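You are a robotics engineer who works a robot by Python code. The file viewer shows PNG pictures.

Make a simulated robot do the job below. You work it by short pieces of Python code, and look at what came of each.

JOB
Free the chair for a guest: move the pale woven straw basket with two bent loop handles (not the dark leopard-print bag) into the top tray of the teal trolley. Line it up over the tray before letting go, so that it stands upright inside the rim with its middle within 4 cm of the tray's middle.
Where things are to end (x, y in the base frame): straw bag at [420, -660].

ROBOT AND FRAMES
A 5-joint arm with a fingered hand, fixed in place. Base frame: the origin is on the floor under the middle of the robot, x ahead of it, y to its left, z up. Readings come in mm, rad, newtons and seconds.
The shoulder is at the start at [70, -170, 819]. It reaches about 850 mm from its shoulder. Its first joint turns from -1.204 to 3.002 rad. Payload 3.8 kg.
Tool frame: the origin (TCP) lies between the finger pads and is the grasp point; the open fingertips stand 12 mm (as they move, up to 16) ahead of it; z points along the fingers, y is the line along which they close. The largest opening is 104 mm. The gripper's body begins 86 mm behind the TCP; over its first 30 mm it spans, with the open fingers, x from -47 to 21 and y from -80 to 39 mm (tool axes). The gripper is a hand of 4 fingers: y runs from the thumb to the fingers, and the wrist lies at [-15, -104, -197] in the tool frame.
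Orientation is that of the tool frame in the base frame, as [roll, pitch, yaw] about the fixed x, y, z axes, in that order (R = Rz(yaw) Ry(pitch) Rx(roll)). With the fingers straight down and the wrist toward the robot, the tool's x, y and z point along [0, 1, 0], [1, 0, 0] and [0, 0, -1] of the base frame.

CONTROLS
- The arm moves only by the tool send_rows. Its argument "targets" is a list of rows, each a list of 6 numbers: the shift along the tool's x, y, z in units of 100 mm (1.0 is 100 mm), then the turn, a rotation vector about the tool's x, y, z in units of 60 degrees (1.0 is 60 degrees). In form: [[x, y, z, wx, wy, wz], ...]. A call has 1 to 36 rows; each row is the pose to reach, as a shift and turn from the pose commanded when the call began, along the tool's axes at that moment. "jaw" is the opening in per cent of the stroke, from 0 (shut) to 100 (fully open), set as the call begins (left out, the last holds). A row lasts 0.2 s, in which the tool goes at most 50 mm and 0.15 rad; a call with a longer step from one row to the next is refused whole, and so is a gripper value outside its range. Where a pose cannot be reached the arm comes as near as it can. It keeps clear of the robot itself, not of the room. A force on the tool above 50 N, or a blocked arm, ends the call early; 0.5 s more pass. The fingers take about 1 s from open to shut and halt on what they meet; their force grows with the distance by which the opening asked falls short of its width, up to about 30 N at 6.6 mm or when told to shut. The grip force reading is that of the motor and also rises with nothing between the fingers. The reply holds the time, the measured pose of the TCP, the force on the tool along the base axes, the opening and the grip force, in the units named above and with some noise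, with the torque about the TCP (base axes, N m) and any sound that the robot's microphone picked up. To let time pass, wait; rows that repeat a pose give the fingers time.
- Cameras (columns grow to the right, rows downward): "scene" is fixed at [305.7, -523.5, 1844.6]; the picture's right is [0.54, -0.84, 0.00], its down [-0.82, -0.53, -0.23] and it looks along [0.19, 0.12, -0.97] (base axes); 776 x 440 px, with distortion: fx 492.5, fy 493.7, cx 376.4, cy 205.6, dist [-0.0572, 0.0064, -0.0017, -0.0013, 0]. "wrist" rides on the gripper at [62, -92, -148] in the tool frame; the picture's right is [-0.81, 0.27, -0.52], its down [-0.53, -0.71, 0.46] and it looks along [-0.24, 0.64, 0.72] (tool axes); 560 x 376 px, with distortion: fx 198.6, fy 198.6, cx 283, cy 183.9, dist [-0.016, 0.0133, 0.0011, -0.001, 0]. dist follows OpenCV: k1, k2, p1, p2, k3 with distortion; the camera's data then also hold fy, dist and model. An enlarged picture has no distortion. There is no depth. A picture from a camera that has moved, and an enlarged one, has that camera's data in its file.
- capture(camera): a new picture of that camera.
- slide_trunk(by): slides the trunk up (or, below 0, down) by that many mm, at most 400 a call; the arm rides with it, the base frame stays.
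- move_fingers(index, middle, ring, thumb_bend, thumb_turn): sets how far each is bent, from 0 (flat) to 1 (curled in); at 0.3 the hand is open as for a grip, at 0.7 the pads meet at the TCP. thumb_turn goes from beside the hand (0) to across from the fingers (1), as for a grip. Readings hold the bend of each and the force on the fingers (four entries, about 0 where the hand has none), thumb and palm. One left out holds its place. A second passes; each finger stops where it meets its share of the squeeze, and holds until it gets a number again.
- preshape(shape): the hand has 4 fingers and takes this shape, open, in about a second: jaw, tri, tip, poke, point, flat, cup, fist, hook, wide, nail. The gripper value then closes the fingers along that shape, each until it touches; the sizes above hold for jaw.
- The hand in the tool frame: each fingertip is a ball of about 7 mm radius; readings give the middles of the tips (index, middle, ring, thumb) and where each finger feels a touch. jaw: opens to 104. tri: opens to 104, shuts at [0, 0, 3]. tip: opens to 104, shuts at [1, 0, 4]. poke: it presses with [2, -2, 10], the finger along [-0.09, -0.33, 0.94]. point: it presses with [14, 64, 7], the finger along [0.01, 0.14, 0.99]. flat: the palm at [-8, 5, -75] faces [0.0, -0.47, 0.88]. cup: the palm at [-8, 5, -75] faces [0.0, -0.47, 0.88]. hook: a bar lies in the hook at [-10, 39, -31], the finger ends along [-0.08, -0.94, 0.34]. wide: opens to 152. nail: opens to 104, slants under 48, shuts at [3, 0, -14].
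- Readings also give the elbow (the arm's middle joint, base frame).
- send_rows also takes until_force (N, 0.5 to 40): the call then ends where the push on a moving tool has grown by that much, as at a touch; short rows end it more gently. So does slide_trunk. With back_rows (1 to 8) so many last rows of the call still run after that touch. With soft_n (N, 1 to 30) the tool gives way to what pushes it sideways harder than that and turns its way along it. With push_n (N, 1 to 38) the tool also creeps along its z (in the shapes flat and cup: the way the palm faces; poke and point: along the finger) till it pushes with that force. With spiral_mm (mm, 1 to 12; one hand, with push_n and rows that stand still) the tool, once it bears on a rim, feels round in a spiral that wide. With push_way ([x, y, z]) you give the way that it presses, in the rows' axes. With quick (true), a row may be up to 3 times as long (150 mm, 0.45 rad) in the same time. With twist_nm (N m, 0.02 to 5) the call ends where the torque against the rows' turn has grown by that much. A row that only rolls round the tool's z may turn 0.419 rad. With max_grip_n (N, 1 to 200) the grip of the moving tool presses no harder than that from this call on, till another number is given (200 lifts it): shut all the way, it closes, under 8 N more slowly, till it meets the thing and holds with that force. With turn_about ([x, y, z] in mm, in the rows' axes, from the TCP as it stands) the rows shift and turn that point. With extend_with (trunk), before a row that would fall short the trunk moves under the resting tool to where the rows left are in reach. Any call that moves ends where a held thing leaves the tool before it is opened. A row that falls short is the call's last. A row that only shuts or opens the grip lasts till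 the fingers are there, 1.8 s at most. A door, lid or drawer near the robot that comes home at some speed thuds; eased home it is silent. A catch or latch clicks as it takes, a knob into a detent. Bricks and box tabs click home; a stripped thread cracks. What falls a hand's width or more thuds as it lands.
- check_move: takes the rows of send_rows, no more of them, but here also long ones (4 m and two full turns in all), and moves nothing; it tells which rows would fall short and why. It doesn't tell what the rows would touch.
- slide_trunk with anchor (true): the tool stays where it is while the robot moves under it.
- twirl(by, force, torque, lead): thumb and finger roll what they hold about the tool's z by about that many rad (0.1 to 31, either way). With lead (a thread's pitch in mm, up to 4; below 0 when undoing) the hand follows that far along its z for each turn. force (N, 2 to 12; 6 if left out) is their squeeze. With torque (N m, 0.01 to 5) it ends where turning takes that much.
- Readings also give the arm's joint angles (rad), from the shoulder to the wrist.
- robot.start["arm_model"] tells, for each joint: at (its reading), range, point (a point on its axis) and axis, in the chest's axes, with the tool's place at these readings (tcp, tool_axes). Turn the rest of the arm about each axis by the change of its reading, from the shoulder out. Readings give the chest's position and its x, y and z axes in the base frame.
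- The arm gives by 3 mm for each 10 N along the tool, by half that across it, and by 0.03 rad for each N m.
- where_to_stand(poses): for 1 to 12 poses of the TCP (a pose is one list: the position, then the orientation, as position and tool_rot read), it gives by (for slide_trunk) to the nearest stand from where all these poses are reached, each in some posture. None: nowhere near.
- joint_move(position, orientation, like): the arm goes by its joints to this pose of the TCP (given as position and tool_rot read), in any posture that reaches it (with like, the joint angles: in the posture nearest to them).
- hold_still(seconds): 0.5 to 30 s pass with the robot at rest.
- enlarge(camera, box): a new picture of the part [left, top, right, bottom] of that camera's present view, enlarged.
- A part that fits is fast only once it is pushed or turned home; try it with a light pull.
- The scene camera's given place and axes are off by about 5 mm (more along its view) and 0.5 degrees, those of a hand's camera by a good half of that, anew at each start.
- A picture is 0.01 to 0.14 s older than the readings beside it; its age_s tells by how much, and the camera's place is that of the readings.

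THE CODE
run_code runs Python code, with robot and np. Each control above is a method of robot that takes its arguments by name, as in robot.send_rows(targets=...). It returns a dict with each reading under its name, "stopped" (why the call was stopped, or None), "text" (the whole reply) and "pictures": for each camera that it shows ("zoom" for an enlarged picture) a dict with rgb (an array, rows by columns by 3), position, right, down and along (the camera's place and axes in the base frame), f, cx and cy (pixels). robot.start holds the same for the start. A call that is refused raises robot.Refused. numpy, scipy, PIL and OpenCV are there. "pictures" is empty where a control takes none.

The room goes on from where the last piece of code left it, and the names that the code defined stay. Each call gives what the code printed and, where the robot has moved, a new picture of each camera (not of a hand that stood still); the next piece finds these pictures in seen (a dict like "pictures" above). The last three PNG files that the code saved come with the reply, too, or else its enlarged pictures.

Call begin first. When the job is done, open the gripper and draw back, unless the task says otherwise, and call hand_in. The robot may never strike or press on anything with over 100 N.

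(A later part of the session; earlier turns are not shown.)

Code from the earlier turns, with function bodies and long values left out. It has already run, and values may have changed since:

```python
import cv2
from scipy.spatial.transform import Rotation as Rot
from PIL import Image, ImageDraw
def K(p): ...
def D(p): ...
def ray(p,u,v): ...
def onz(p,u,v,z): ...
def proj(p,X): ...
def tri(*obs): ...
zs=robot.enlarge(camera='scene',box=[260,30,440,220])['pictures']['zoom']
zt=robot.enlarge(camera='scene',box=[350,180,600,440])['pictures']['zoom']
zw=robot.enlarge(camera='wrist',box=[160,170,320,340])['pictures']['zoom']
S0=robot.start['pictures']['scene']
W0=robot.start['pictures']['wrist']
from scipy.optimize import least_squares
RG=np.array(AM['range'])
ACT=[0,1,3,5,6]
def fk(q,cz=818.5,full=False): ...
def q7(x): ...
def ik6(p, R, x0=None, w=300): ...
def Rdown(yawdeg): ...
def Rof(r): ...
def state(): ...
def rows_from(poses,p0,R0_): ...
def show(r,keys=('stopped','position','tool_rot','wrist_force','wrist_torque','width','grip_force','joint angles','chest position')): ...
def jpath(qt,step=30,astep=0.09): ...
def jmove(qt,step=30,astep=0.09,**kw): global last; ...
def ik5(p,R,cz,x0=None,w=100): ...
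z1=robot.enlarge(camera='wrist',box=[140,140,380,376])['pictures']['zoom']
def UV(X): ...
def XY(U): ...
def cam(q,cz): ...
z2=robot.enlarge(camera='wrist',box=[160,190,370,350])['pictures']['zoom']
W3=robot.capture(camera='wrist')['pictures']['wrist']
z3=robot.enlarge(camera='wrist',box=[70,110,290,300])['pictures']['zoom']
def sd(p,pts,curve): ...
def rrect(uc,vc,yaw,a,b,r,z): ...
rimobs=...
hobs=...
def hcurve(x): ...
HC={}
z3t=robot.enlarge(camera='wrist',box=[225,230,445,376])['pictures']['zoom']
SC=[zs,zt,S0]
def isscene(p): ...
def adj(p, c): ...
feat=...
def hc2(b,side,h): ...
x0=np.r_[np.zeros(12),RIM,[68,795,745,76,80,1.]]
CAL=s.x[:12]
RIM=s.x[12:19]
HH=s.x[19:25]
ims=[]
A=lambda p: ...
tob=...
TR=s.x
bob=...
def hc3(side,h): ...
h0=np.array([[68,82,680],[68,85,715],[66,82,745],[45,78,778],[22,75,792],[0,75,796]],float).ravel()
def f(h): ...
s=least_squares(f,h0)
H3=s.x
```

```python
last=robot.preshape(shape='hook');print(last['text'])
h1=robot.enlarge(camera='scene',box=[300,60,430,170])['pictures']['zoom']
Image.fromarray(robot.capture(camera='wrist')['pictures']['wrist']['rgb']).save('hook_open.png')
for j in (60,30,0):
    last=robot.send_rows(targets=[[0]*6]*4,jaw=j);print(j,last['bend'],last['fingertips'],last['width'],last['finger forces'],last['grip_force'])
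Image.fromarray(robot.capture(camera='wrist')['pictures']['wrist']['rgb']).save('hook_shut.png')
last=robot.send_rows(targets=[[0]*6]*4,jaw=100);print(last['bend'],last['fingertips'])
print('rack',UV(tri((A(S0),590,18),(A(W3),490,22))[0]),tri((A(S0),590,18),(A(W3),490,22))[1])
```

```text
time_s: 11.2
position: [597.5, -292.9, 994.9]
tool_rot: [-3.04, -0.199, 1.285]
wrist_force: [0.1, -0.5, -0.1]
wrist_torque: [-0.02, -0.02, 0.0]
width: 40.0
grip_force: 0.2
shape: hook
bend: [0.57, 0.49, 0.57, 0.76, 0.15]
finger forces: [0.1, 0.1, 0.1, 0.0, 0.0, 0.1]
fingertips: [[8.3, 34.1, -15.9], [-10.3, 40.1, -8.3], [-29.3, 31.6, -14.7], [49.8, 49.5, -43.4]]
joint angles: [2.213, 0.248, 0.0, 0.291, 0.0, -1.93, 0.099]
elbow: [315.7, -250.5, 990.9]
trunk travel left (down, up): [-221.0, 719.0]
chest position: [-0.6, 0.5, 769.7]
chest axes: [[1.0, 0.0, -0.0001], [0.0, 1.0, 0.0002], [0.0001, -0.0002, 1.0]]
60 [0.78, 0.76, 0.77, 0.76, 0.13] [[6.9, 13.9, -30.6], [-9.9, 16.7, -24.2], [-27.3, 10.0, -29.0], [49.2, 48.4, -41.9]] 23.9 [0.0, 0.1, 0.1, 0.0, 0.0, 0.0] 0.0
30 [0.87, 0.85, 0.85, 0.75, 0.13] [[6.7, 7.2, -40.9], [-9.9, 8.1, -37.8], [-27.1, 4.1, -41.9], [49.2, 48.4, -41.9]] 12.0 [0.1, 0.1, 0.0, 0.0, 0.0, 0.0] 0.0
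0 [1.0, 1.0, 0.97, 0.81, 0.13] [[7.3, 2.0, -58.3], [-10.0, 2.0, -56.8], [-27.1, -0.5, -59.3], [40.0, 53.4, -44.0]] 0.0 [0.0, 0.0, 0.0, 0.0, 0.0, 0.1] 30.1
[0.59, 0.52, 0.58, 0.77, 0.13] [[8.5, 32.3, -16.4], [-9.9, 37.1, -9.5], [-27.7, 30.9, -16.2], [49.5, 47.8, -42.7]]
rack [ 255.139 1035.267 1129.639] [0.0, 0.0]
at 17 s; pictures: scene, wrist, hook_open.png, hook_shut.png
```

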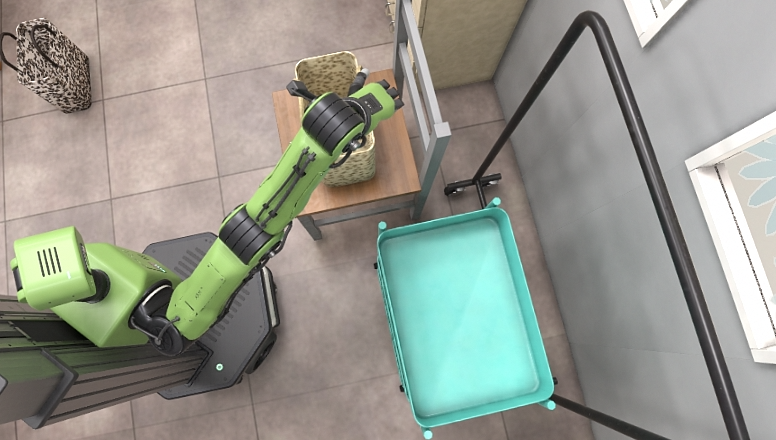

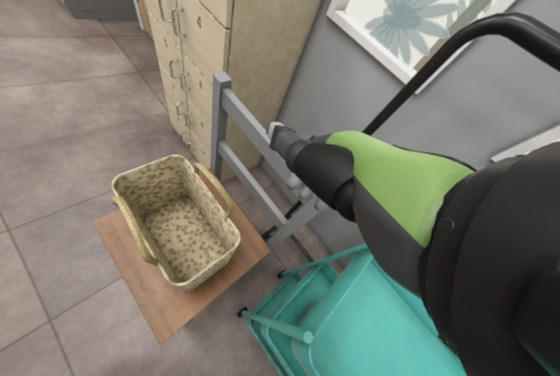

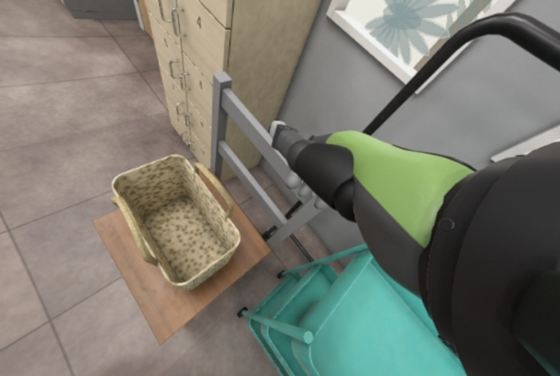

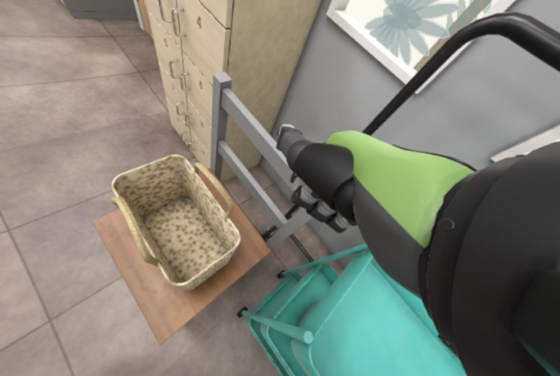

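```python
B=np.array([-10,25,-42.]);J7=np.array([0,.6018,.7987])
eu=np.array([1,1,0])/2**.5;ev=np.array([1,-1,0])/2**.5;ez=np.array([0,0,1.])
def ang(R):
    x=R[:,0];head=np.degrees(np.arctan2(x@ev,x@eu));pit=np.degrees(np.arcsin(x[2]))
    hx=np.cross(x,ez);hx/=np.linalg.norm(hx);dn=np.cross(x,hx)
    phi=np.degrees(np.arctan2(-R[:,2]@hx,R[:,2]@dn))
    return np.array([head,pit,phi])
def ikb(U,head=0,pit=0,phi=30,cz=None,x0=None,wp=1,wf=.5,j4=.5,w4=10):
    P=XY(U)
    if x0 is None:x0=np.array([1.5,0,.5,-1.7,.6,1000])
    lo=np.r_[RG[ACT,0]+.03,560];hi=np.r_[RG[ACT,1]-.03,1480];lo[2]=.25
    def f(x):
        c=x[5] if cz is None else cz
        p,R=fk(q7(x),c);a=ang(R)
        return np.r_[10*(p+R@B-P),10*(a[0]-head),wp*(a[1]-pit),wf*(a[2]-phi),w4*(x[2]-j4),0 if cz is None else x[5]-cz]
    s=least_squares(f,np.clip(x0,lo+1e-4,hi-1e-4),bounds=(lo,hi),x_scale=[1,1,1,1,1,300])
    p,R=fk(q7(s.x),s.x[5]);return s.x,UV(p+R@B),ang(R)
for n,U in [('appr',[382,697,793]),('grip',[382,665,793]),('tilt',[382,557,824]),('high',[382,557,1280]),('mid',[200,690,1280]),('over',[-180,733,1280]),('touch',[-180,733,1074]),('set',[-180,841,1045]),('out',[-180,875,1045])]:
    x,Ub,a=ikb(U,x0=np.array([1.5,0 if U[0]>300 else .9,.5,-1.7,.3,U[2]+200]));print(n,x,Ub.round(),a.round(1))
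```

```text
appr [  1.431   0.07    0.275  -1.41    0.739 990.69 ] [382. 697. 793.] [-0.  10.9 23.9]
grip [  1.421   0.04    0.305  -1.551   0.754 995.642] [382. 665. 793.] [-0.   6.6 29.4]
tilt [   1.01    -0.069    0.472   -1.476    0.843 1234.121] [382. 557. 824.] [-0.   1.7 38.3]
high [   1.383   -0.081    0.41    -1.977    0.875 1480.   ] [ 382.  557. 1280.] [-0.  -7.5 44.5]
mid [   1.472    0.298    0.25    -1.977    0.5   1464.846] [ 200.  690. 1280.] [-0.  -8.3 48.9]
over [   1.358    0.94     0.25    -1.977   -0.159 1480.   ] [-181.  737. 1278.] [-0.6 -7.2 54.5]
touch [   1.322    0.929    0.25    -1.977   -0.134 1288.068] [-180.  733. 1074.] [-0.  -9.  55.9]
set [   1.606    0.963    0.25    -1.582   -0.183 1152.909] [-180.  841. 1045.] [ 0.  -1.  22.1]
out [   1.613    0.955    0.25    -1.404   -0.186 1136.365] [-180.  875. 1045.] [ 0.  -2.6 11.8]
at 17 s; pictures: none, as the robot has not moved
```

```python
def Bnow():
    p,R,q,cz=state();return UV(p+R@B),ang(R)
last=robot.slide_trunk(by=380);show(last)
x,Ub,a=ikb([382,697,793],x0=np.array([1.43,.07,.3,-1.4,.74,990]),w4=60,j4=.42);print(x,a)
jmove(q7(x));print(Bnow())
```

```text
{'stopped': None, 'position': [598.8, -291.6, 1373.5], 'tool_rot': [-3.04, -0.2, 1.285], 'wrist_force': [0.8, -0.4, -0.3], 'wrist_torque': [0.02, -0.01, 0.01], 'width': 40.0, 'grip_force': 0.0, 'joint angles': [2.217, 0.248, 0.0, 0.284, 0.0, -1.925, 0.099], 'chest position': [-0.0, 0.7, 1149.5]}
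[  1.376   0.07    0.398  -1.464   0.743 988.834] [-0.026 11.347 23.163]
{'stopped': None, 'position': [745.6, -185.7, 924.8], 'tool_rot': [-2.738, -0.198, 0.786], 'wrist_force': [0.3, 0.7, -0.2], 'wrist_torque': [-0.01, -0.01, 0.0], 'width': 40.0, 'grip_force': 0.1, 'joint angles': [1.374, 0.072, 0.0, 0.4, 0.0, -1.463, 0.742], 'chest position': [-0.0, 0.7, 1149.5]}
(array([380.462, 698.024, 951.078]), array([-0.034, 11.345, 23.124]))
at 26 s; pictures: scene, wrist
```

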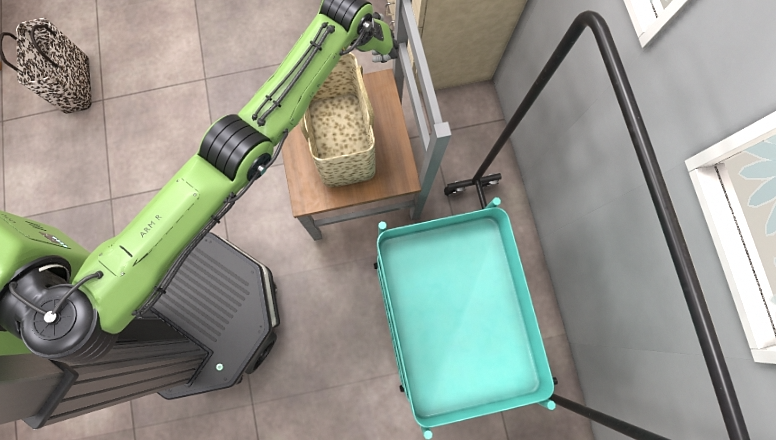

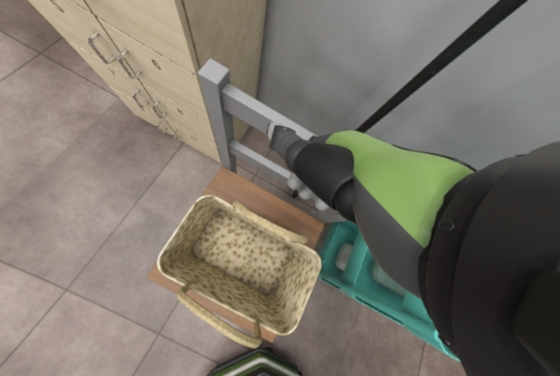

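```python
z4=robot.enlarge(camera='wrist',box=[210,180,330,270])['pictures']['zoom']
last=robot.slide_trunk(by=-70);print(Bnow())
z5=robot.enlarge(camera='wrist',box=[205,165,355,275])['pictures']['zoom']
def overlay(p,name,curves):
    im=Image.fromarray(p['rgb']).copy();d=ImageDraw.Draw(im)
    for c in curves: d.line([tuple(a) for a in proj(A(p),c)],fill=(255,0,0))
    im.save(name)
overlay(z4,'z4.png',(rrect(*RIM),hc2(RIM,1,HH)));overlay(z5,'z5.png',(rrect(*RIM),hc2(RIM,1,HH)))
```

```text
(array([380.462, 698.731, 881.778]), array([-0.034, 11.345, 23.124]))
at 28 s; pictures: scene, wrist, z4.png, z5.png
```

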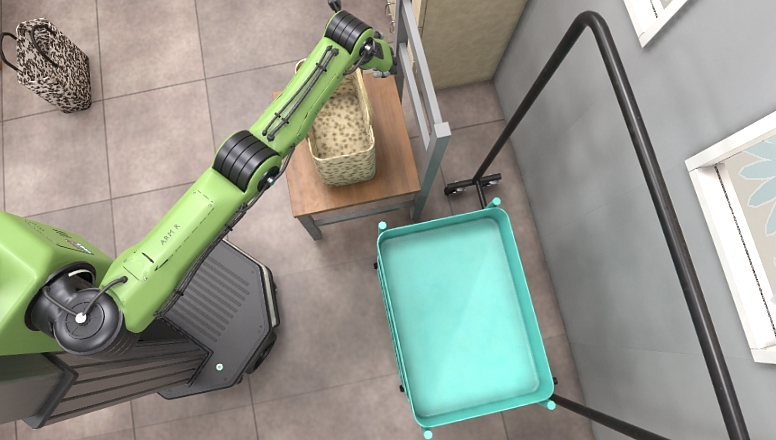

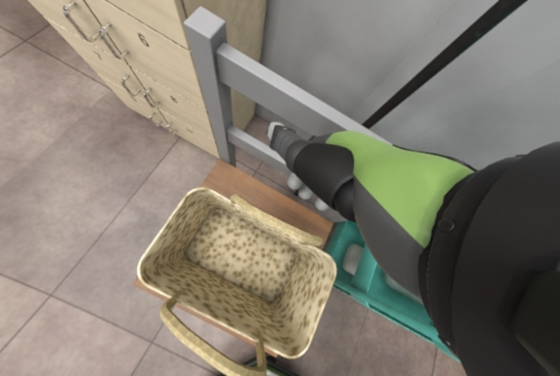

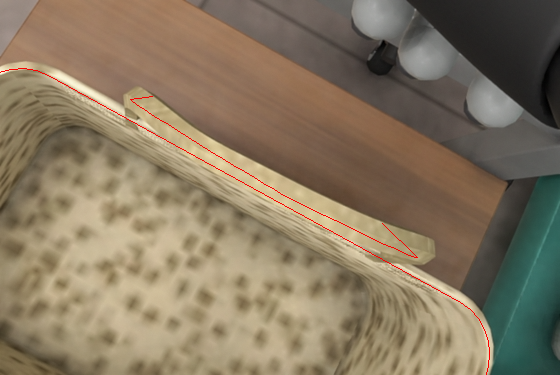

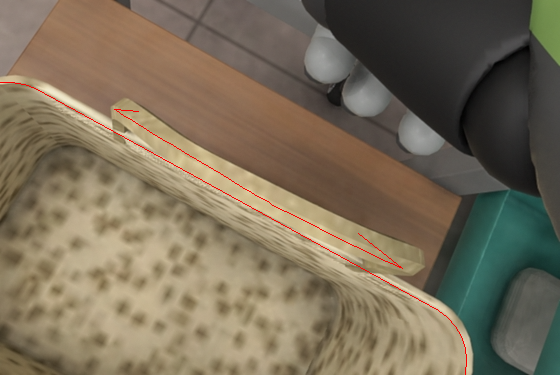

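```python
last=robot.slide_trunk(by=-86,until_force=3);show(last);print(Bnow(),last['finger forces'])
def tips():
    p,R,q,cz=state();return UV(p+np.array(last['fingertips'])@R.T)
print(tips())
z6=robot.enlarge(camera='wrist',box=[200,130,400,320])['pictures']['zoom']
z6s=robot.enlarge(camera='scene',box=[300,30,430,160])['pictures']['zoom']
```

```text
{'stopped': None, 'position': [745.4, -186.7, 767.4], 'tool_rot': [-2.736, -0.197, 0.785], 'wrist_force': [0.0, 0.0, 0.3], 'wrist_torque': [-0.01, 0.0, 0.0], 'width': 40.0, 'grip_force': 0.0, 'joint angles': [1.374, 0.072, 0.0, 0.387, 0.0, -1.452, 0.742], 'chest position': [0.3, -1.0, 996.5]}
(array([379.615, 698.631, 793.615]), array([ 0.023, 11.287, 23.239])) [0.1, 0.0, 0.0, 0.0, 0.0, 0.0]
[[402.927 695.248 771.344]
 [386.494 696.929 759.668]
 [367.355 693.868 764.62 ]
 [439.591 719.882 797.07 ]]
at 34 s; pictures: scene, wrist, 040_zoom.png, 041_zoom.png
```

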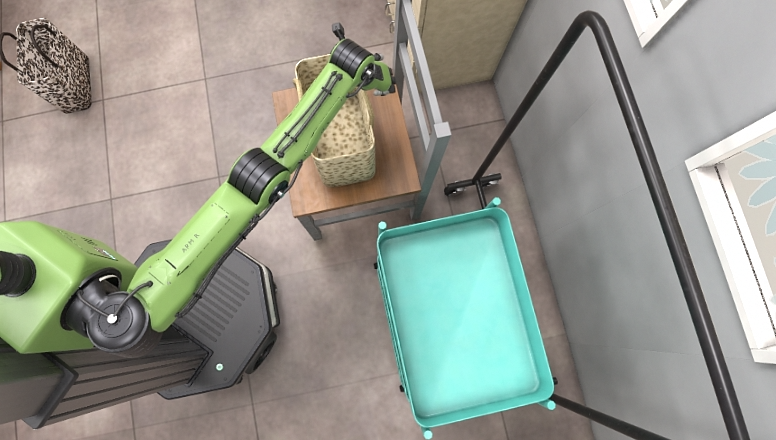

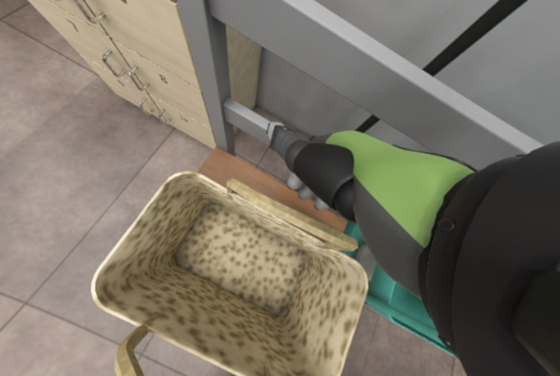

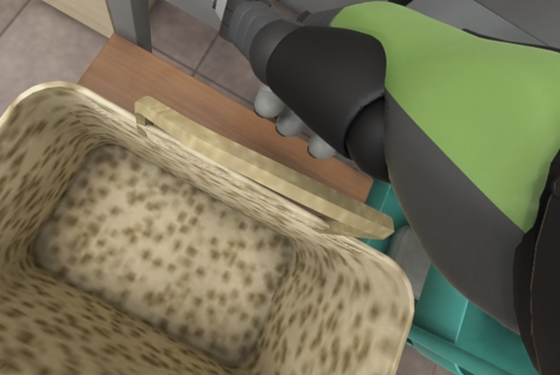

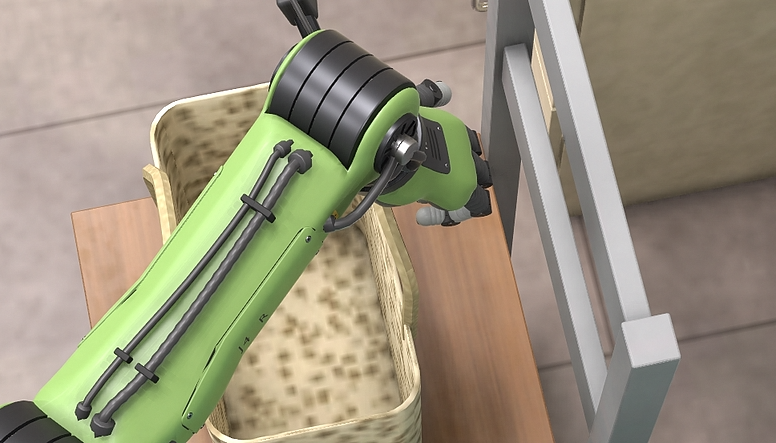

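```python
def plan(Us,head=0,pit=0,phi=30,wp=.5,wf=.25,step=8):
    # waypoints of the hook point B (u,v,z); trunk fixed; offsets from the measured pose
    p,R,q,cz=state();pm,Rm=fk(q,cz)
    off=UV(p+R@B)-UV(pm+Rm@B);a0=ang(Rm);h0=a0[0];hoff=ang(R)[0]-h0
    pts=[UV(p+R@B)]
    for U in Us:
        U=np.array(U,float);a=pts[-1];n=max(1,int(np.ceil(np.linalg.norm(U-a)/step)))
        pts+=[a+(U-a)*k/n for k in range(1,n+1)]
    x=np.r_[q[ACT],cz];out=[(pm,Rm)];info=[]
    n=len(pts)-1
    for k,U in enumerate(pts[1:],1):
        t=k/n
        x,Ub,a=ikb(U-off,head=h0+(head-hoff-h0)*t,pit=a0[1]+(pit-a0[1])*t,phi=a0[2]+(phi-a0[2])*t,cz=cz,x0=x,wp=wp,wf=wf,w4=0)
        out.append(fk(q7(x),cz));info.append((x[:5].round(2),(Ub+off).round(),a.round(1)))
    return out,info
def run(P,**kw):
    global last
    i=0
    while i<len(P)-1:
        j=min(i+34,len(P)-1)
        rows=rows_from(P[i+1:j+1],*P[i])
        if j==len(P)-1: rows+=[rows[-1]]*2
        last=robot.send_rows(targets=rows,**kw);i=j
        if last['stopped']: break
    show(last);print('B',Bnow(),'fingers',last['finger forces'])
P,info=plan([[380,690,791],[380,665,791]],pit=7,phi=29,step=5)
for i in info:print(i)
run(P,until_force=2.5);print(tips())
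z7=robot.enlarge(camera='wrist',box=[220,130,380,260])['pictures']['zoom']
```

```text
(array([ 1.38,  0.07,  0.38, -1.47,  0.74]), array([380., 694., 792.]), array([ 0.1, 10.7, 24. ]))
(array([ 1.38,  0.06,  0.37, -1.48,  0.74]), array([380., 690., 791.]), array([ 0.1, 10. , 24.9]))
(array([ 1.38,  0.06,  0.39, -1.51,  0.75]), array([380., 685., 791.]), array([ 0.1,  9.4, 25.7]))
(array([ 1.37,  0.05,  0.4 , -1.53,  0.75]), array([380., 680., 791.]), array([ 0. ,  8.8, 26.5]))
(array([ 1.37,  0.05,  0.41, -1.56,  0.75]), array([380., 675., 791.]), array([ 0. ,  8.2, 27.3]))
(array([ 1.37,  0.04,  0.42, -1.58,  0.75]), array([380., 670., 791.]), array([ 0. ,  7.6, 28.1]))
(array([ 1.37,  0.04,  0.42, -1.6 ,  0.76]), array([380., 665., 791.]), array([ 0. ,  7. , 28.9]))
{'stopped': None, 'position': [717.2, -162.2, 769.0], 'tool_rot': [-2.637, -0.123, 0.782], 'wrist_force': [-0.5, -0.2, 0.3], 'wrist_torque': [-0.01, 0.02, 0.03], 'width': 40.0, 'grip_force': 0.1, 'joint angles': [1.361, 0.04, 0.0, 0.436, 0.0, -1.609, 0.757], 'chest position': [0.3, -1.0, 996.5]}
B (array([379.349, 663.975, 792.266]), array([ 0.195,  7.047, 28.911])) fingers [0.0, 0.0, 0.1, 0.0, 0.1, 0.0]
[[400.911 658.062 768.793]
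 [383.673 658.869 758.238]
 [364.928 656.617 764.85 ]
 [439.607 684.476 789.235]]
at 36 s; pictures: scene, wrist, 044_zoom.png
```

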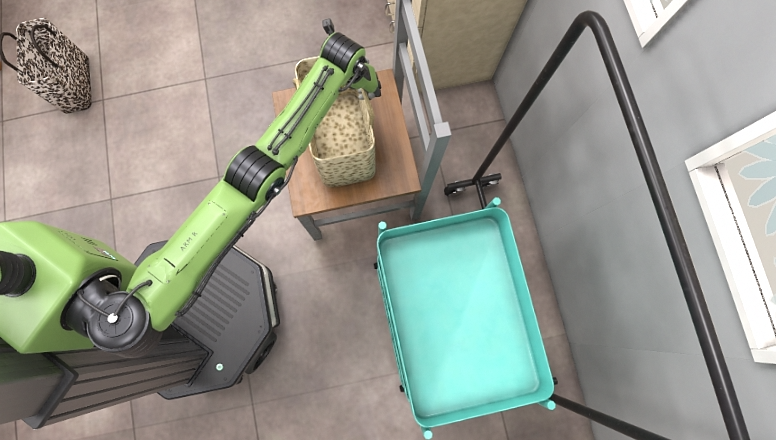

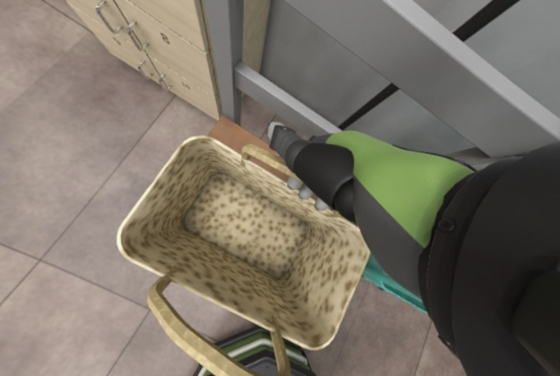

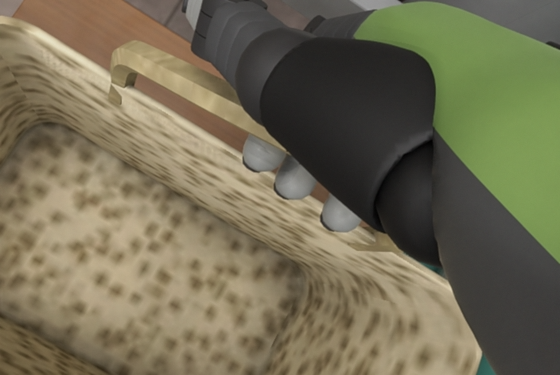

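```python
def rep():
    print('F',last['wrist_force'],'T',last['wrist_torque'],'bend',last['bend'],'ff',last['finger forces'],'w',last['width'],'g',last['grip_force'],last['stopped'])
last=robot.hold_still(seconds=1);F0=np.array(last['wrist_force']);rep()
for j in (70,45,25,10):
    last=robot.send_rows(targets=[[0]*6]*3,jaw=j);rep()
    if np.linalg.norm(last['wrist_force'])>6:break
print(last['text'])
z7=robot.enlarge(camera='wrist',box=[220,130,380,260])['pictures']['zoom']
```

```text
F [-0.8, 0.0, 0.4] T [0.0, 0.0, 0.02] bend [0.59, 0.52, 0.58, 0.77, 0.13] ff [0.1, 0.1, 0.0, 0.1, 0.0, 0.0] w 40.0 g 0.1 None
F [-0.4, 0.3, -0.5] T [0.0, 0.01, -0.03] bend [0.75, 0.73, 0.74, 0.76, 0.13] ff [0.1, 0.0, 0.1, 0.0, 0.0, 0.1] w 27.7 g 0.0 None
F [0.2, -0.5, -0.6] T [0.06, 0.14, 0.02] bend [0.81, 0.8, 0.8, 0.8, 0.13] ff [3.7, 0.1, 0.1, 0.1, 0.0, 0.0] w 19.2 g 3.8 None
F [1.9, -0.5, 0.3] T [0.01, 0.04, 0.1] bend [0.87, 0.89, 0.86, 0.8, 0.13] ff [0.5, 0.0, 0.7, 0.0, 0.0, 0.1] w 9.8 g 0.9 None
F [1.3, -0.3, 0.6] T [0.01, 0.02, 0.02] bend [0.88, 0.91, 0.87, 0.82, 0.13] ff [0.9, 0.0, 0.3, 0.0, 0.0, 0.0] w 7.8 g 9.6 None
time_s: 43.1
position: [717.7, -161.3, 768.8]
tool_rot: [-2.637, -0.121, 0.787]
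wrist_force: [1.3, -0.3, 0.6]
mean force: [0.87, -0.37, 0.04]
wrist_torque: [0.01, 0.02, 0.02]
width: 7.8
grip_force: 9.6
shape: hook
bend: [0.88, 0.91, 0.87, 0.82, 0.13]
finger forces: [0.9, 0.0, 0.3, 0.0, 0.0, 0.0]
fingertips: [[7.4, 4.8, -43.4], [-9.9, 3.3, -47.7], [-26.6, 2.3, -45.5], [38.8, 52.9, -43.4]]
touch: [[11.2, 21.5, -37.7], -, [-32.3, 26.5, -52.6], -]
joint angles: [1.367, 0.04, 0.0, 0.424, 0.0, -1.604, 0.756]
elbow: [408.1, -182.2, 957.2]
joints allow a turn about the tool's z of: [0.0, 0.0]
trunk travel left (down, up): [-445.0, 495.0]
chest position: [0.5, -1.0, 996.5]
chest axes: [[1.0, 0.0, -0.0003], [0.0, 1.0, 0.0002], [0.0003, -0.0002, 1.0]]
at 43 s; pictures: scene, wrist, 051_zoom.png
```

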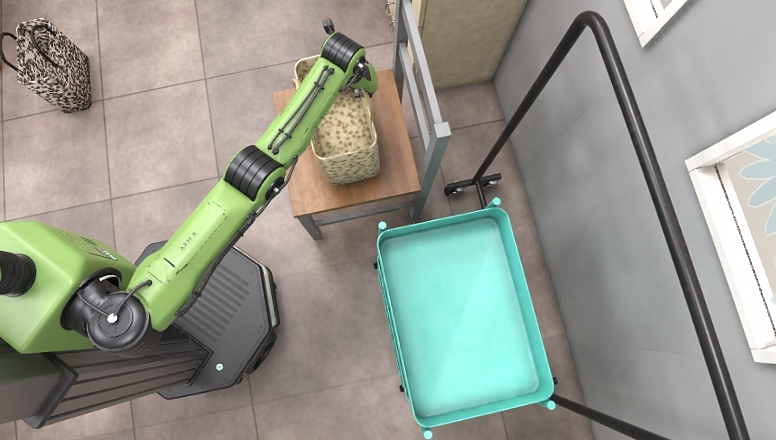

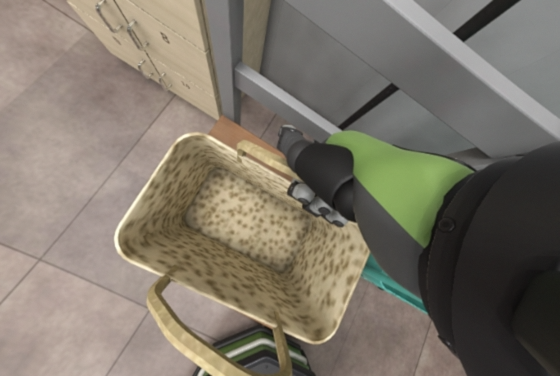

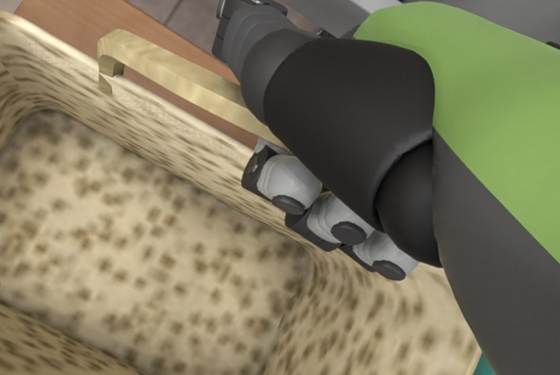

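```python
last=robot.send_rows(targets=[[0]*6]*4,jaw=0);rep();print(last.get('touch'))
last=robot.slide_trunk(by=12);last=robot.hold_still(seconds=1);rep();print(last.get('touch'),last.get('mean force'),Bnow())
z8=robot.enlarge(camera='scene',box=[260,30,440,220])['pictures']['zoom']
```

```text
F [-1.5, -0.2, -0.2] T [0.03, 0.12, 0.02] bend [0.94, 1.0, 0.93, 0.82, 0.13] ff [4.6, 1.3, 1.7, 0.0, 0.0, 0.0] w 1.7 g 20.7 None
[[10.9, 17.6, -40.9], [-11.3, 7.8, -55.0], [-31.9, 25.2, -54.9], None]
F [-0.1, 0.1, -4.3] T [0.07, 0.05, -0.01] bend [0.99, 1.0, 1.0, 0.82, 0.13] ff [10.1, 2.6, 1.5, 0.0, 0.0, 0.0] w 0.0 g 30.4 None
[[5.5, 6.5, -52.3], [-8.2, 14.3, -52.2], [-25.9, 4.6, -57.3], None] [0.0, -0.23, -3.83] (array([381.035, 665.448, 805.321]), array([ 0.137,  6.99 , 28.854]))
at 47 s; pictures: scene, wrist, 056_zoom.png
```

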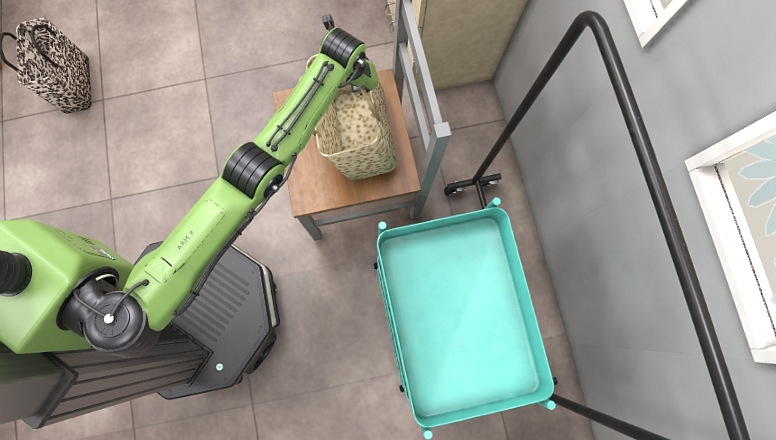

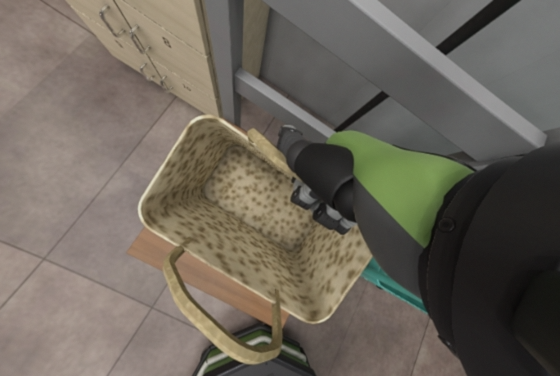

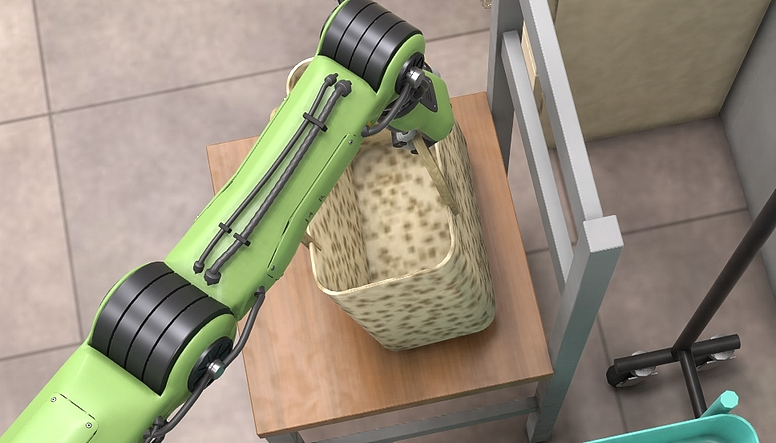

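```python
P,info=plan([[381,655,825],[381,610,865]],pit=2,phi=36,step=4)
print(info[0],info[-1])
run(P)
for k in range(2):
    last=robot.hold_still(seconds=1.5);rep();print(last.get('touch'),last.get('mean force'))
z9=robot.enlarge(camera='scene',box=[260,30,440,220])['pictures']['zoom']
w9=robot.enlarge(camera='wrist',box=[110,90,400,376])['pictures']['zoom']
```

```text
(array([ 1.38,  0.04,  0.41, -1.61,  0.76]), array([381., 664., 809.]), array([ 0.1,  6.7, 29.2])) (array([ 1.4 , -0.02,  0.58, -1.94,  0.8 ]), array([381., 610., 865.]), array([-0.1,  1.9, 35.4]))
{'stopped': None, 'position': [675.1, -121.2, 841.9], 'tool_rot': [-2.524, -0.033, 0.785], 'wrist_force': [-0.7, 0.1, -3.5], 'wrist_torque': [0.14, -0.05, 0.01], 'width': 0.0, 'grip_force': 29.7, 'joint angles': [1.391, -0.019, 0.0, 0.607, 0.0, -1.953, 0.806], 'chest position': [-0.0, 1.0, 1006.0]}
B (array([381.002, 607.768, 861.324]), array([ 0.023,  1.891, 35.385])) fingers [8.5, 4.0, 6.2, 0.1, 0.0, 0.1]
F [1.1, -0.4, -4.6] T [0.16, 0.01, 0.03] bend [1.0, 1.0, 1.0, 0.82, 0.13] ff [8.0, 3.5, 5.8, 0.0, 0.1, 0.0] w 0.0 g 30.1 None
[[11.3, 14.6, -50.4], [-11.4, -0.9, -61.4], [-29.5, 11.5, -57.0], None] [0.07, 0.03, -4.51]
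F [-0.6, -0.2, -5.5] T [0.16, 0.02, -0.01] bend [1.0, 1.0, 1.0, 0.82, 0.13] ff [7.9, 3.4, 5.7, 0.0, 0.1, 0.0] w 0.0 g 30.0 None
[[10.7, 15.3, -50.9], [-12.3, -1.2, -61.0], [-29.0, 11.4, -57.0], None] [-0.06, -0.17, -4.49]
at 56 s; pictures: scene, wrist, 061_zoom.png, 062_zoom.png
```

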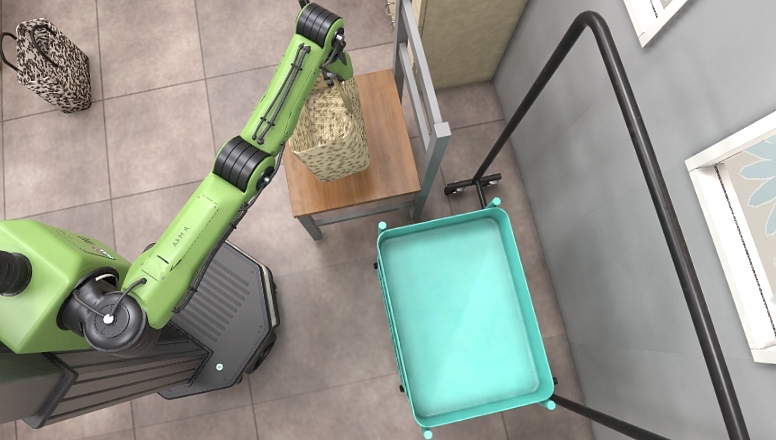

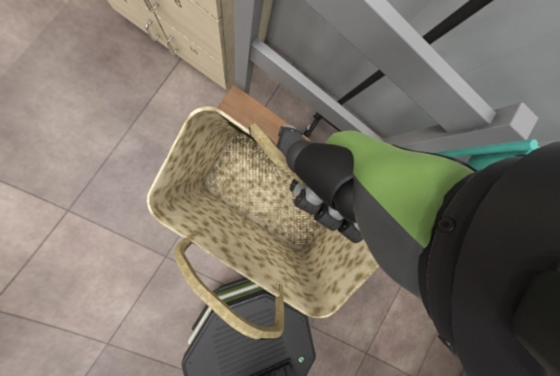

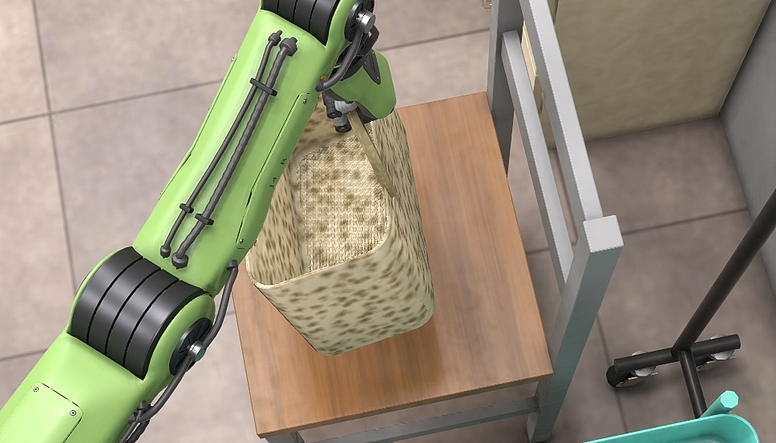

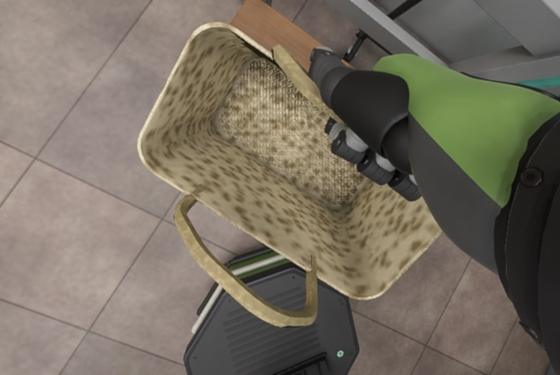

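```python
# basket frame: origin at bottom middle, axes (long, across toward held handle, up), expressed in (u,v,z)
HB=253.
rimL=UV(rrect(0,0,0,RIM[3],RIM[4],RIM[5],HB));botL=UV(rrect(0,0,0,RIM[3],RIM[4],RIM[5],0))
hL=UV(hc2([0,0,0],-1,HH))-[0,0,450];hR=UV(hc2([0,0,0],1,HH))-[0,0,450]
def Rb(x): return Rot.from_euler('xyz',x[3:6],degrees=True).as_matrix()
def put(x,L): return XY(L@Rb(x).T+x[:3])
def fitb(obs,x0,bobs=()):
    def f(x):
        r=[sd(A(p),pts,put(x,rimL)) for p,pts in obs]+[sd(A(p),pts,put(x,botL)) for p,pts in bobs]
        return np.concatenate(r)
    s=least_squares(f,x0,loss='soft_l1',f_scale=2);return s.x,np.abs(s.fun).mean()
def drawb(p,x,name,extra=()): overlay(p,name,[put(x,L) for L in(rimL,botL,hL,hR)]+list(extra))
xb,e=fitb([(w9,[(215,23),(195,33),(175,75),(155,115),(141,147),(150,166),(178,187),(250,235),(290,260),(340,291),(365,297),(385,288),(410,262),(435,238),(245,40)]),(z9,[(246,262),(250,280),(266,288),(310,276),(360,258),(384,244),(389,220)])],[385,635,500,15,0,-8],[(z9,[(325,353),(370,343),(415,328),(433,312)])])
print(xb,e)
print('handle apex',UV(put(xb,hR[21:22])),'lowest',put(xb,botL)[:,2].min())
drawb(w9,xb,'a.png');drawb(z9,xb,'b.png')
```

```text
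[357.476 604.343 537.688  11.718   5.979   4.744] 6.786589401032855
handle apex [[394.514 607.352 892.472]] lowest 509.62409397618205
at 56 s; pictures: a.png, b.png
```

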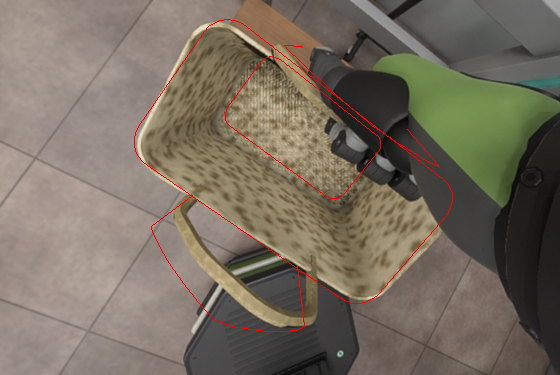

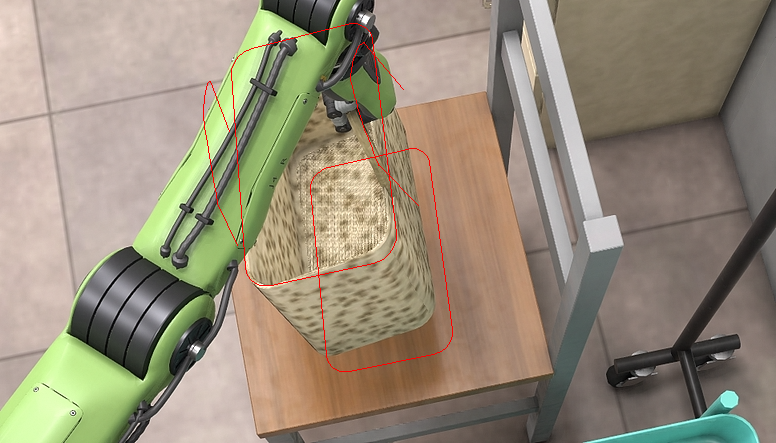

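```python
def fitb(obs,bobs=(),hobs_=(),apex=None,x0s=None):
    def f(x):
        r=[sd(A(p),pts,put(x,rimL)) for p,pts in obs]+[sd(A(p),pts,put(x,botL)) for p,pts in bobs]+[.5*sd(A(p),pts,put(x,hL)) for p,pts in hobs_]
        if apex is not None: r.append(.2*(UV(put(x,hR[21:22]))[0]-apex))
        return np.concatenate(r)
    if x0s is None:
        x0s=[]
        for ro in(10,20):
            for pi in(-8,0,8):
                for ya in(-15,0):
                    x=np.array([0,0,0,ro,pi,ya],float);x[:3]=apex-Rb(x)@hR[21];x0s.append(x)
    best=min((least_squares(f,x0,loss='soft_l1',f_scale=2,x_scale=[3,3,3,1,1,1]) for x0 in x0s),key=lambda s:s.cost)
    return best.x,np.abs(best.fun).mean()
o9=[(w9,[(215,23),(195,33),(175,75),(155,115),(141,147),(150,166),(178,187),(250,235),(290,260),(340,291),(365,297),(385,288),(410,262),(435,238),(245,40)]),(z9,[(246,262),(250,280),(266,288),(310,276),(360,258),(384,244),(389,220)])]
xb,e=fitb(o9,[(z9,[(325,353),(370,343),(415,328),(433,312)])],[(w9,[(182,210),(190,240),(225,278),(265,312),(300,320),(311,290)])],apex=Bnow()[0]+[5,0,10])
print(xb,e)
print('handle apex',UV(put(xb,hR[21:22])),'lowest',put(xb,botL)[:,2].min())
drawb(w9,xb,'a.png');drawb(z9,xb,'b.png')
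```

```text
[356.873 602.133 535.534  10.97    6.29    4.167] 6.430611750844432
handle apex [[395.512 609.553 890.082]] lowest 507.75988916114267
at 56 s; pictures: a.png, b.png
```

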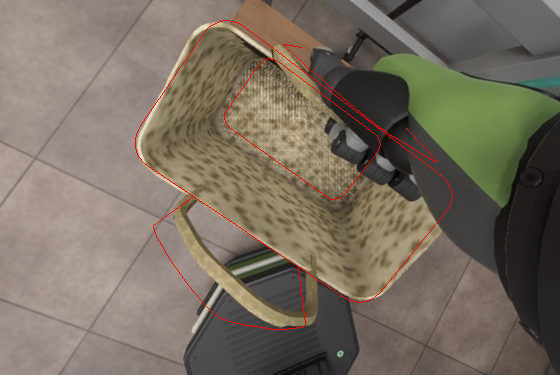

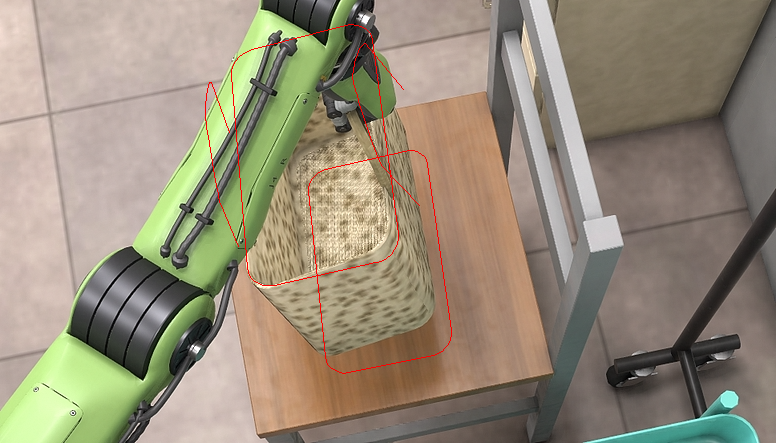

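```python
ap=Bnow()[0]+[5,0,10]
xw,e=fitb(o9[:1],[],[],apex=ap);print('wrist',xw,e,UV(put(xw,hR[21:22])))
xs,e=fitb(o9[1:],[(z9,[(325,353),(370,343),(415,328),(433,312)])],[],apex=ap);print('scene',xs,e,UV(put(xs,hR[21:22])))
drawb(w9,xw,'a.png');drawb(z9,xs,'b.png')
fr=[]
for k in range(4):
    fr.append(robot.enlarge(camera='scene',box=[270,90,400,200])['pictures']['zoom']['rgb'])
fr=[cv2.resize(a,None,fx=.7,fy=.7) for a in fr]
Image.fromarray(np.vstack([np.hstack(fr[:2]),np.hstack(fr[2:])])).save('c.png')
```

```text
wrist [351.389 636.03  548.844  20.15    7.607   2.766] 1.6855729555948453 [[400.571 585.97  898.598]]
scene [399.666 573.447 513.639   8.667   1.635  -4.345] 1.1341464202104248 [[411.235 591.542 869.717]]
at 56 s; pictures: a.png, b.png, c.png
```

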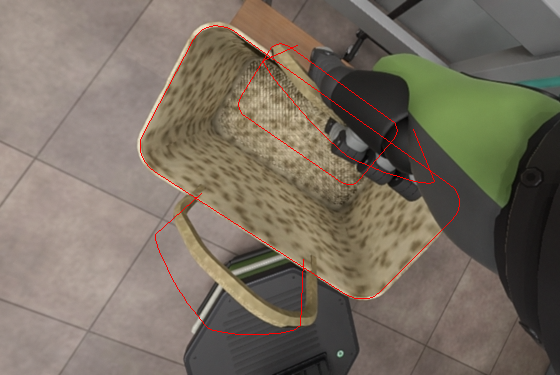

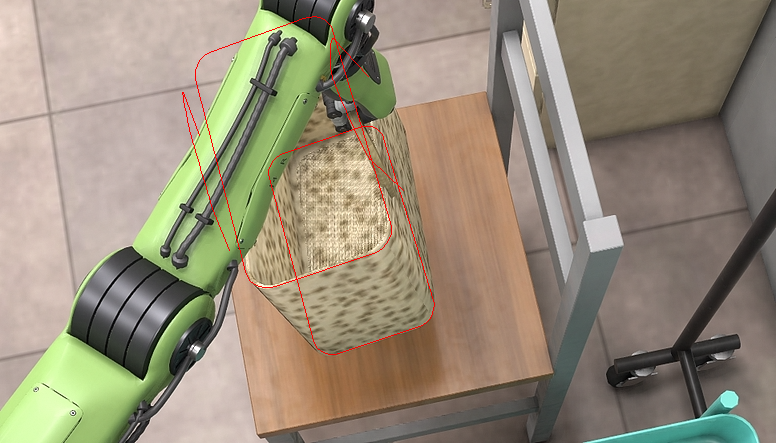

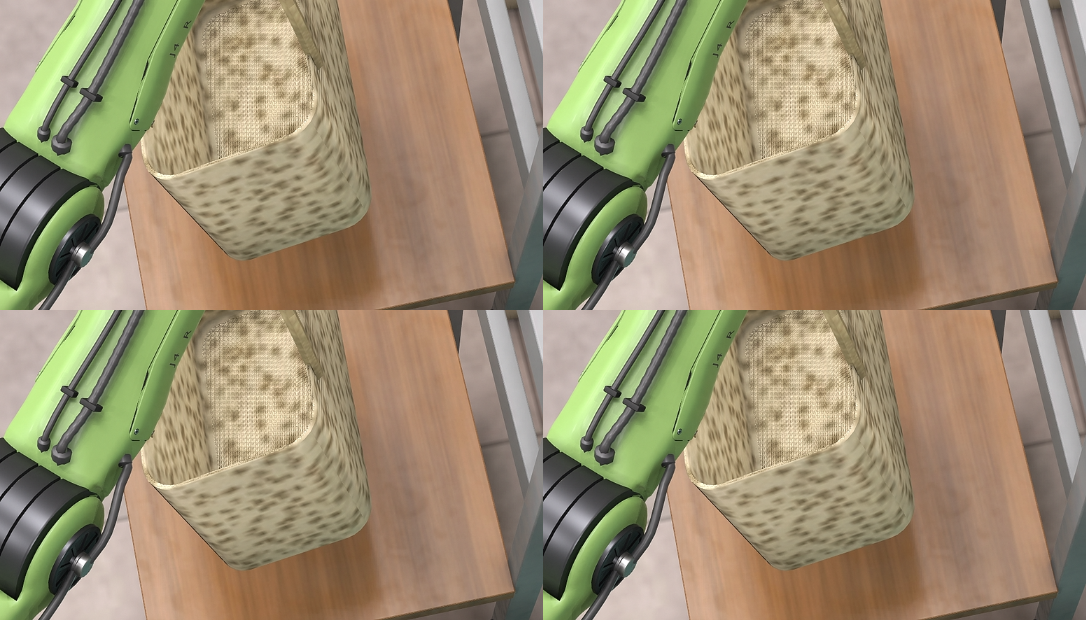

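```python
wa=robot.enlarge(camera='wrist',box=[135,95,335,230])['pictures']['zoom']
wb=robot.enlarge(camera='wrist',box=[160,205,390,355])['pictures']['zoom']
sa=robot.enlarge(camera='scene',box=[270,60,390,190])['pictures']['zoom']
def big(p,name,k=2):
    Image.fromarray(p['rgb']).resize((p['rgb'].shape[1]*k,p['rgb'].shape[0]*k),Image.LANCZOS).save(name)
big(wa,'a.png');big(wb,'b.png');big(sa,'c.png')
```

```text
at 56 s; pictures: a.png, b.png, c.png
```

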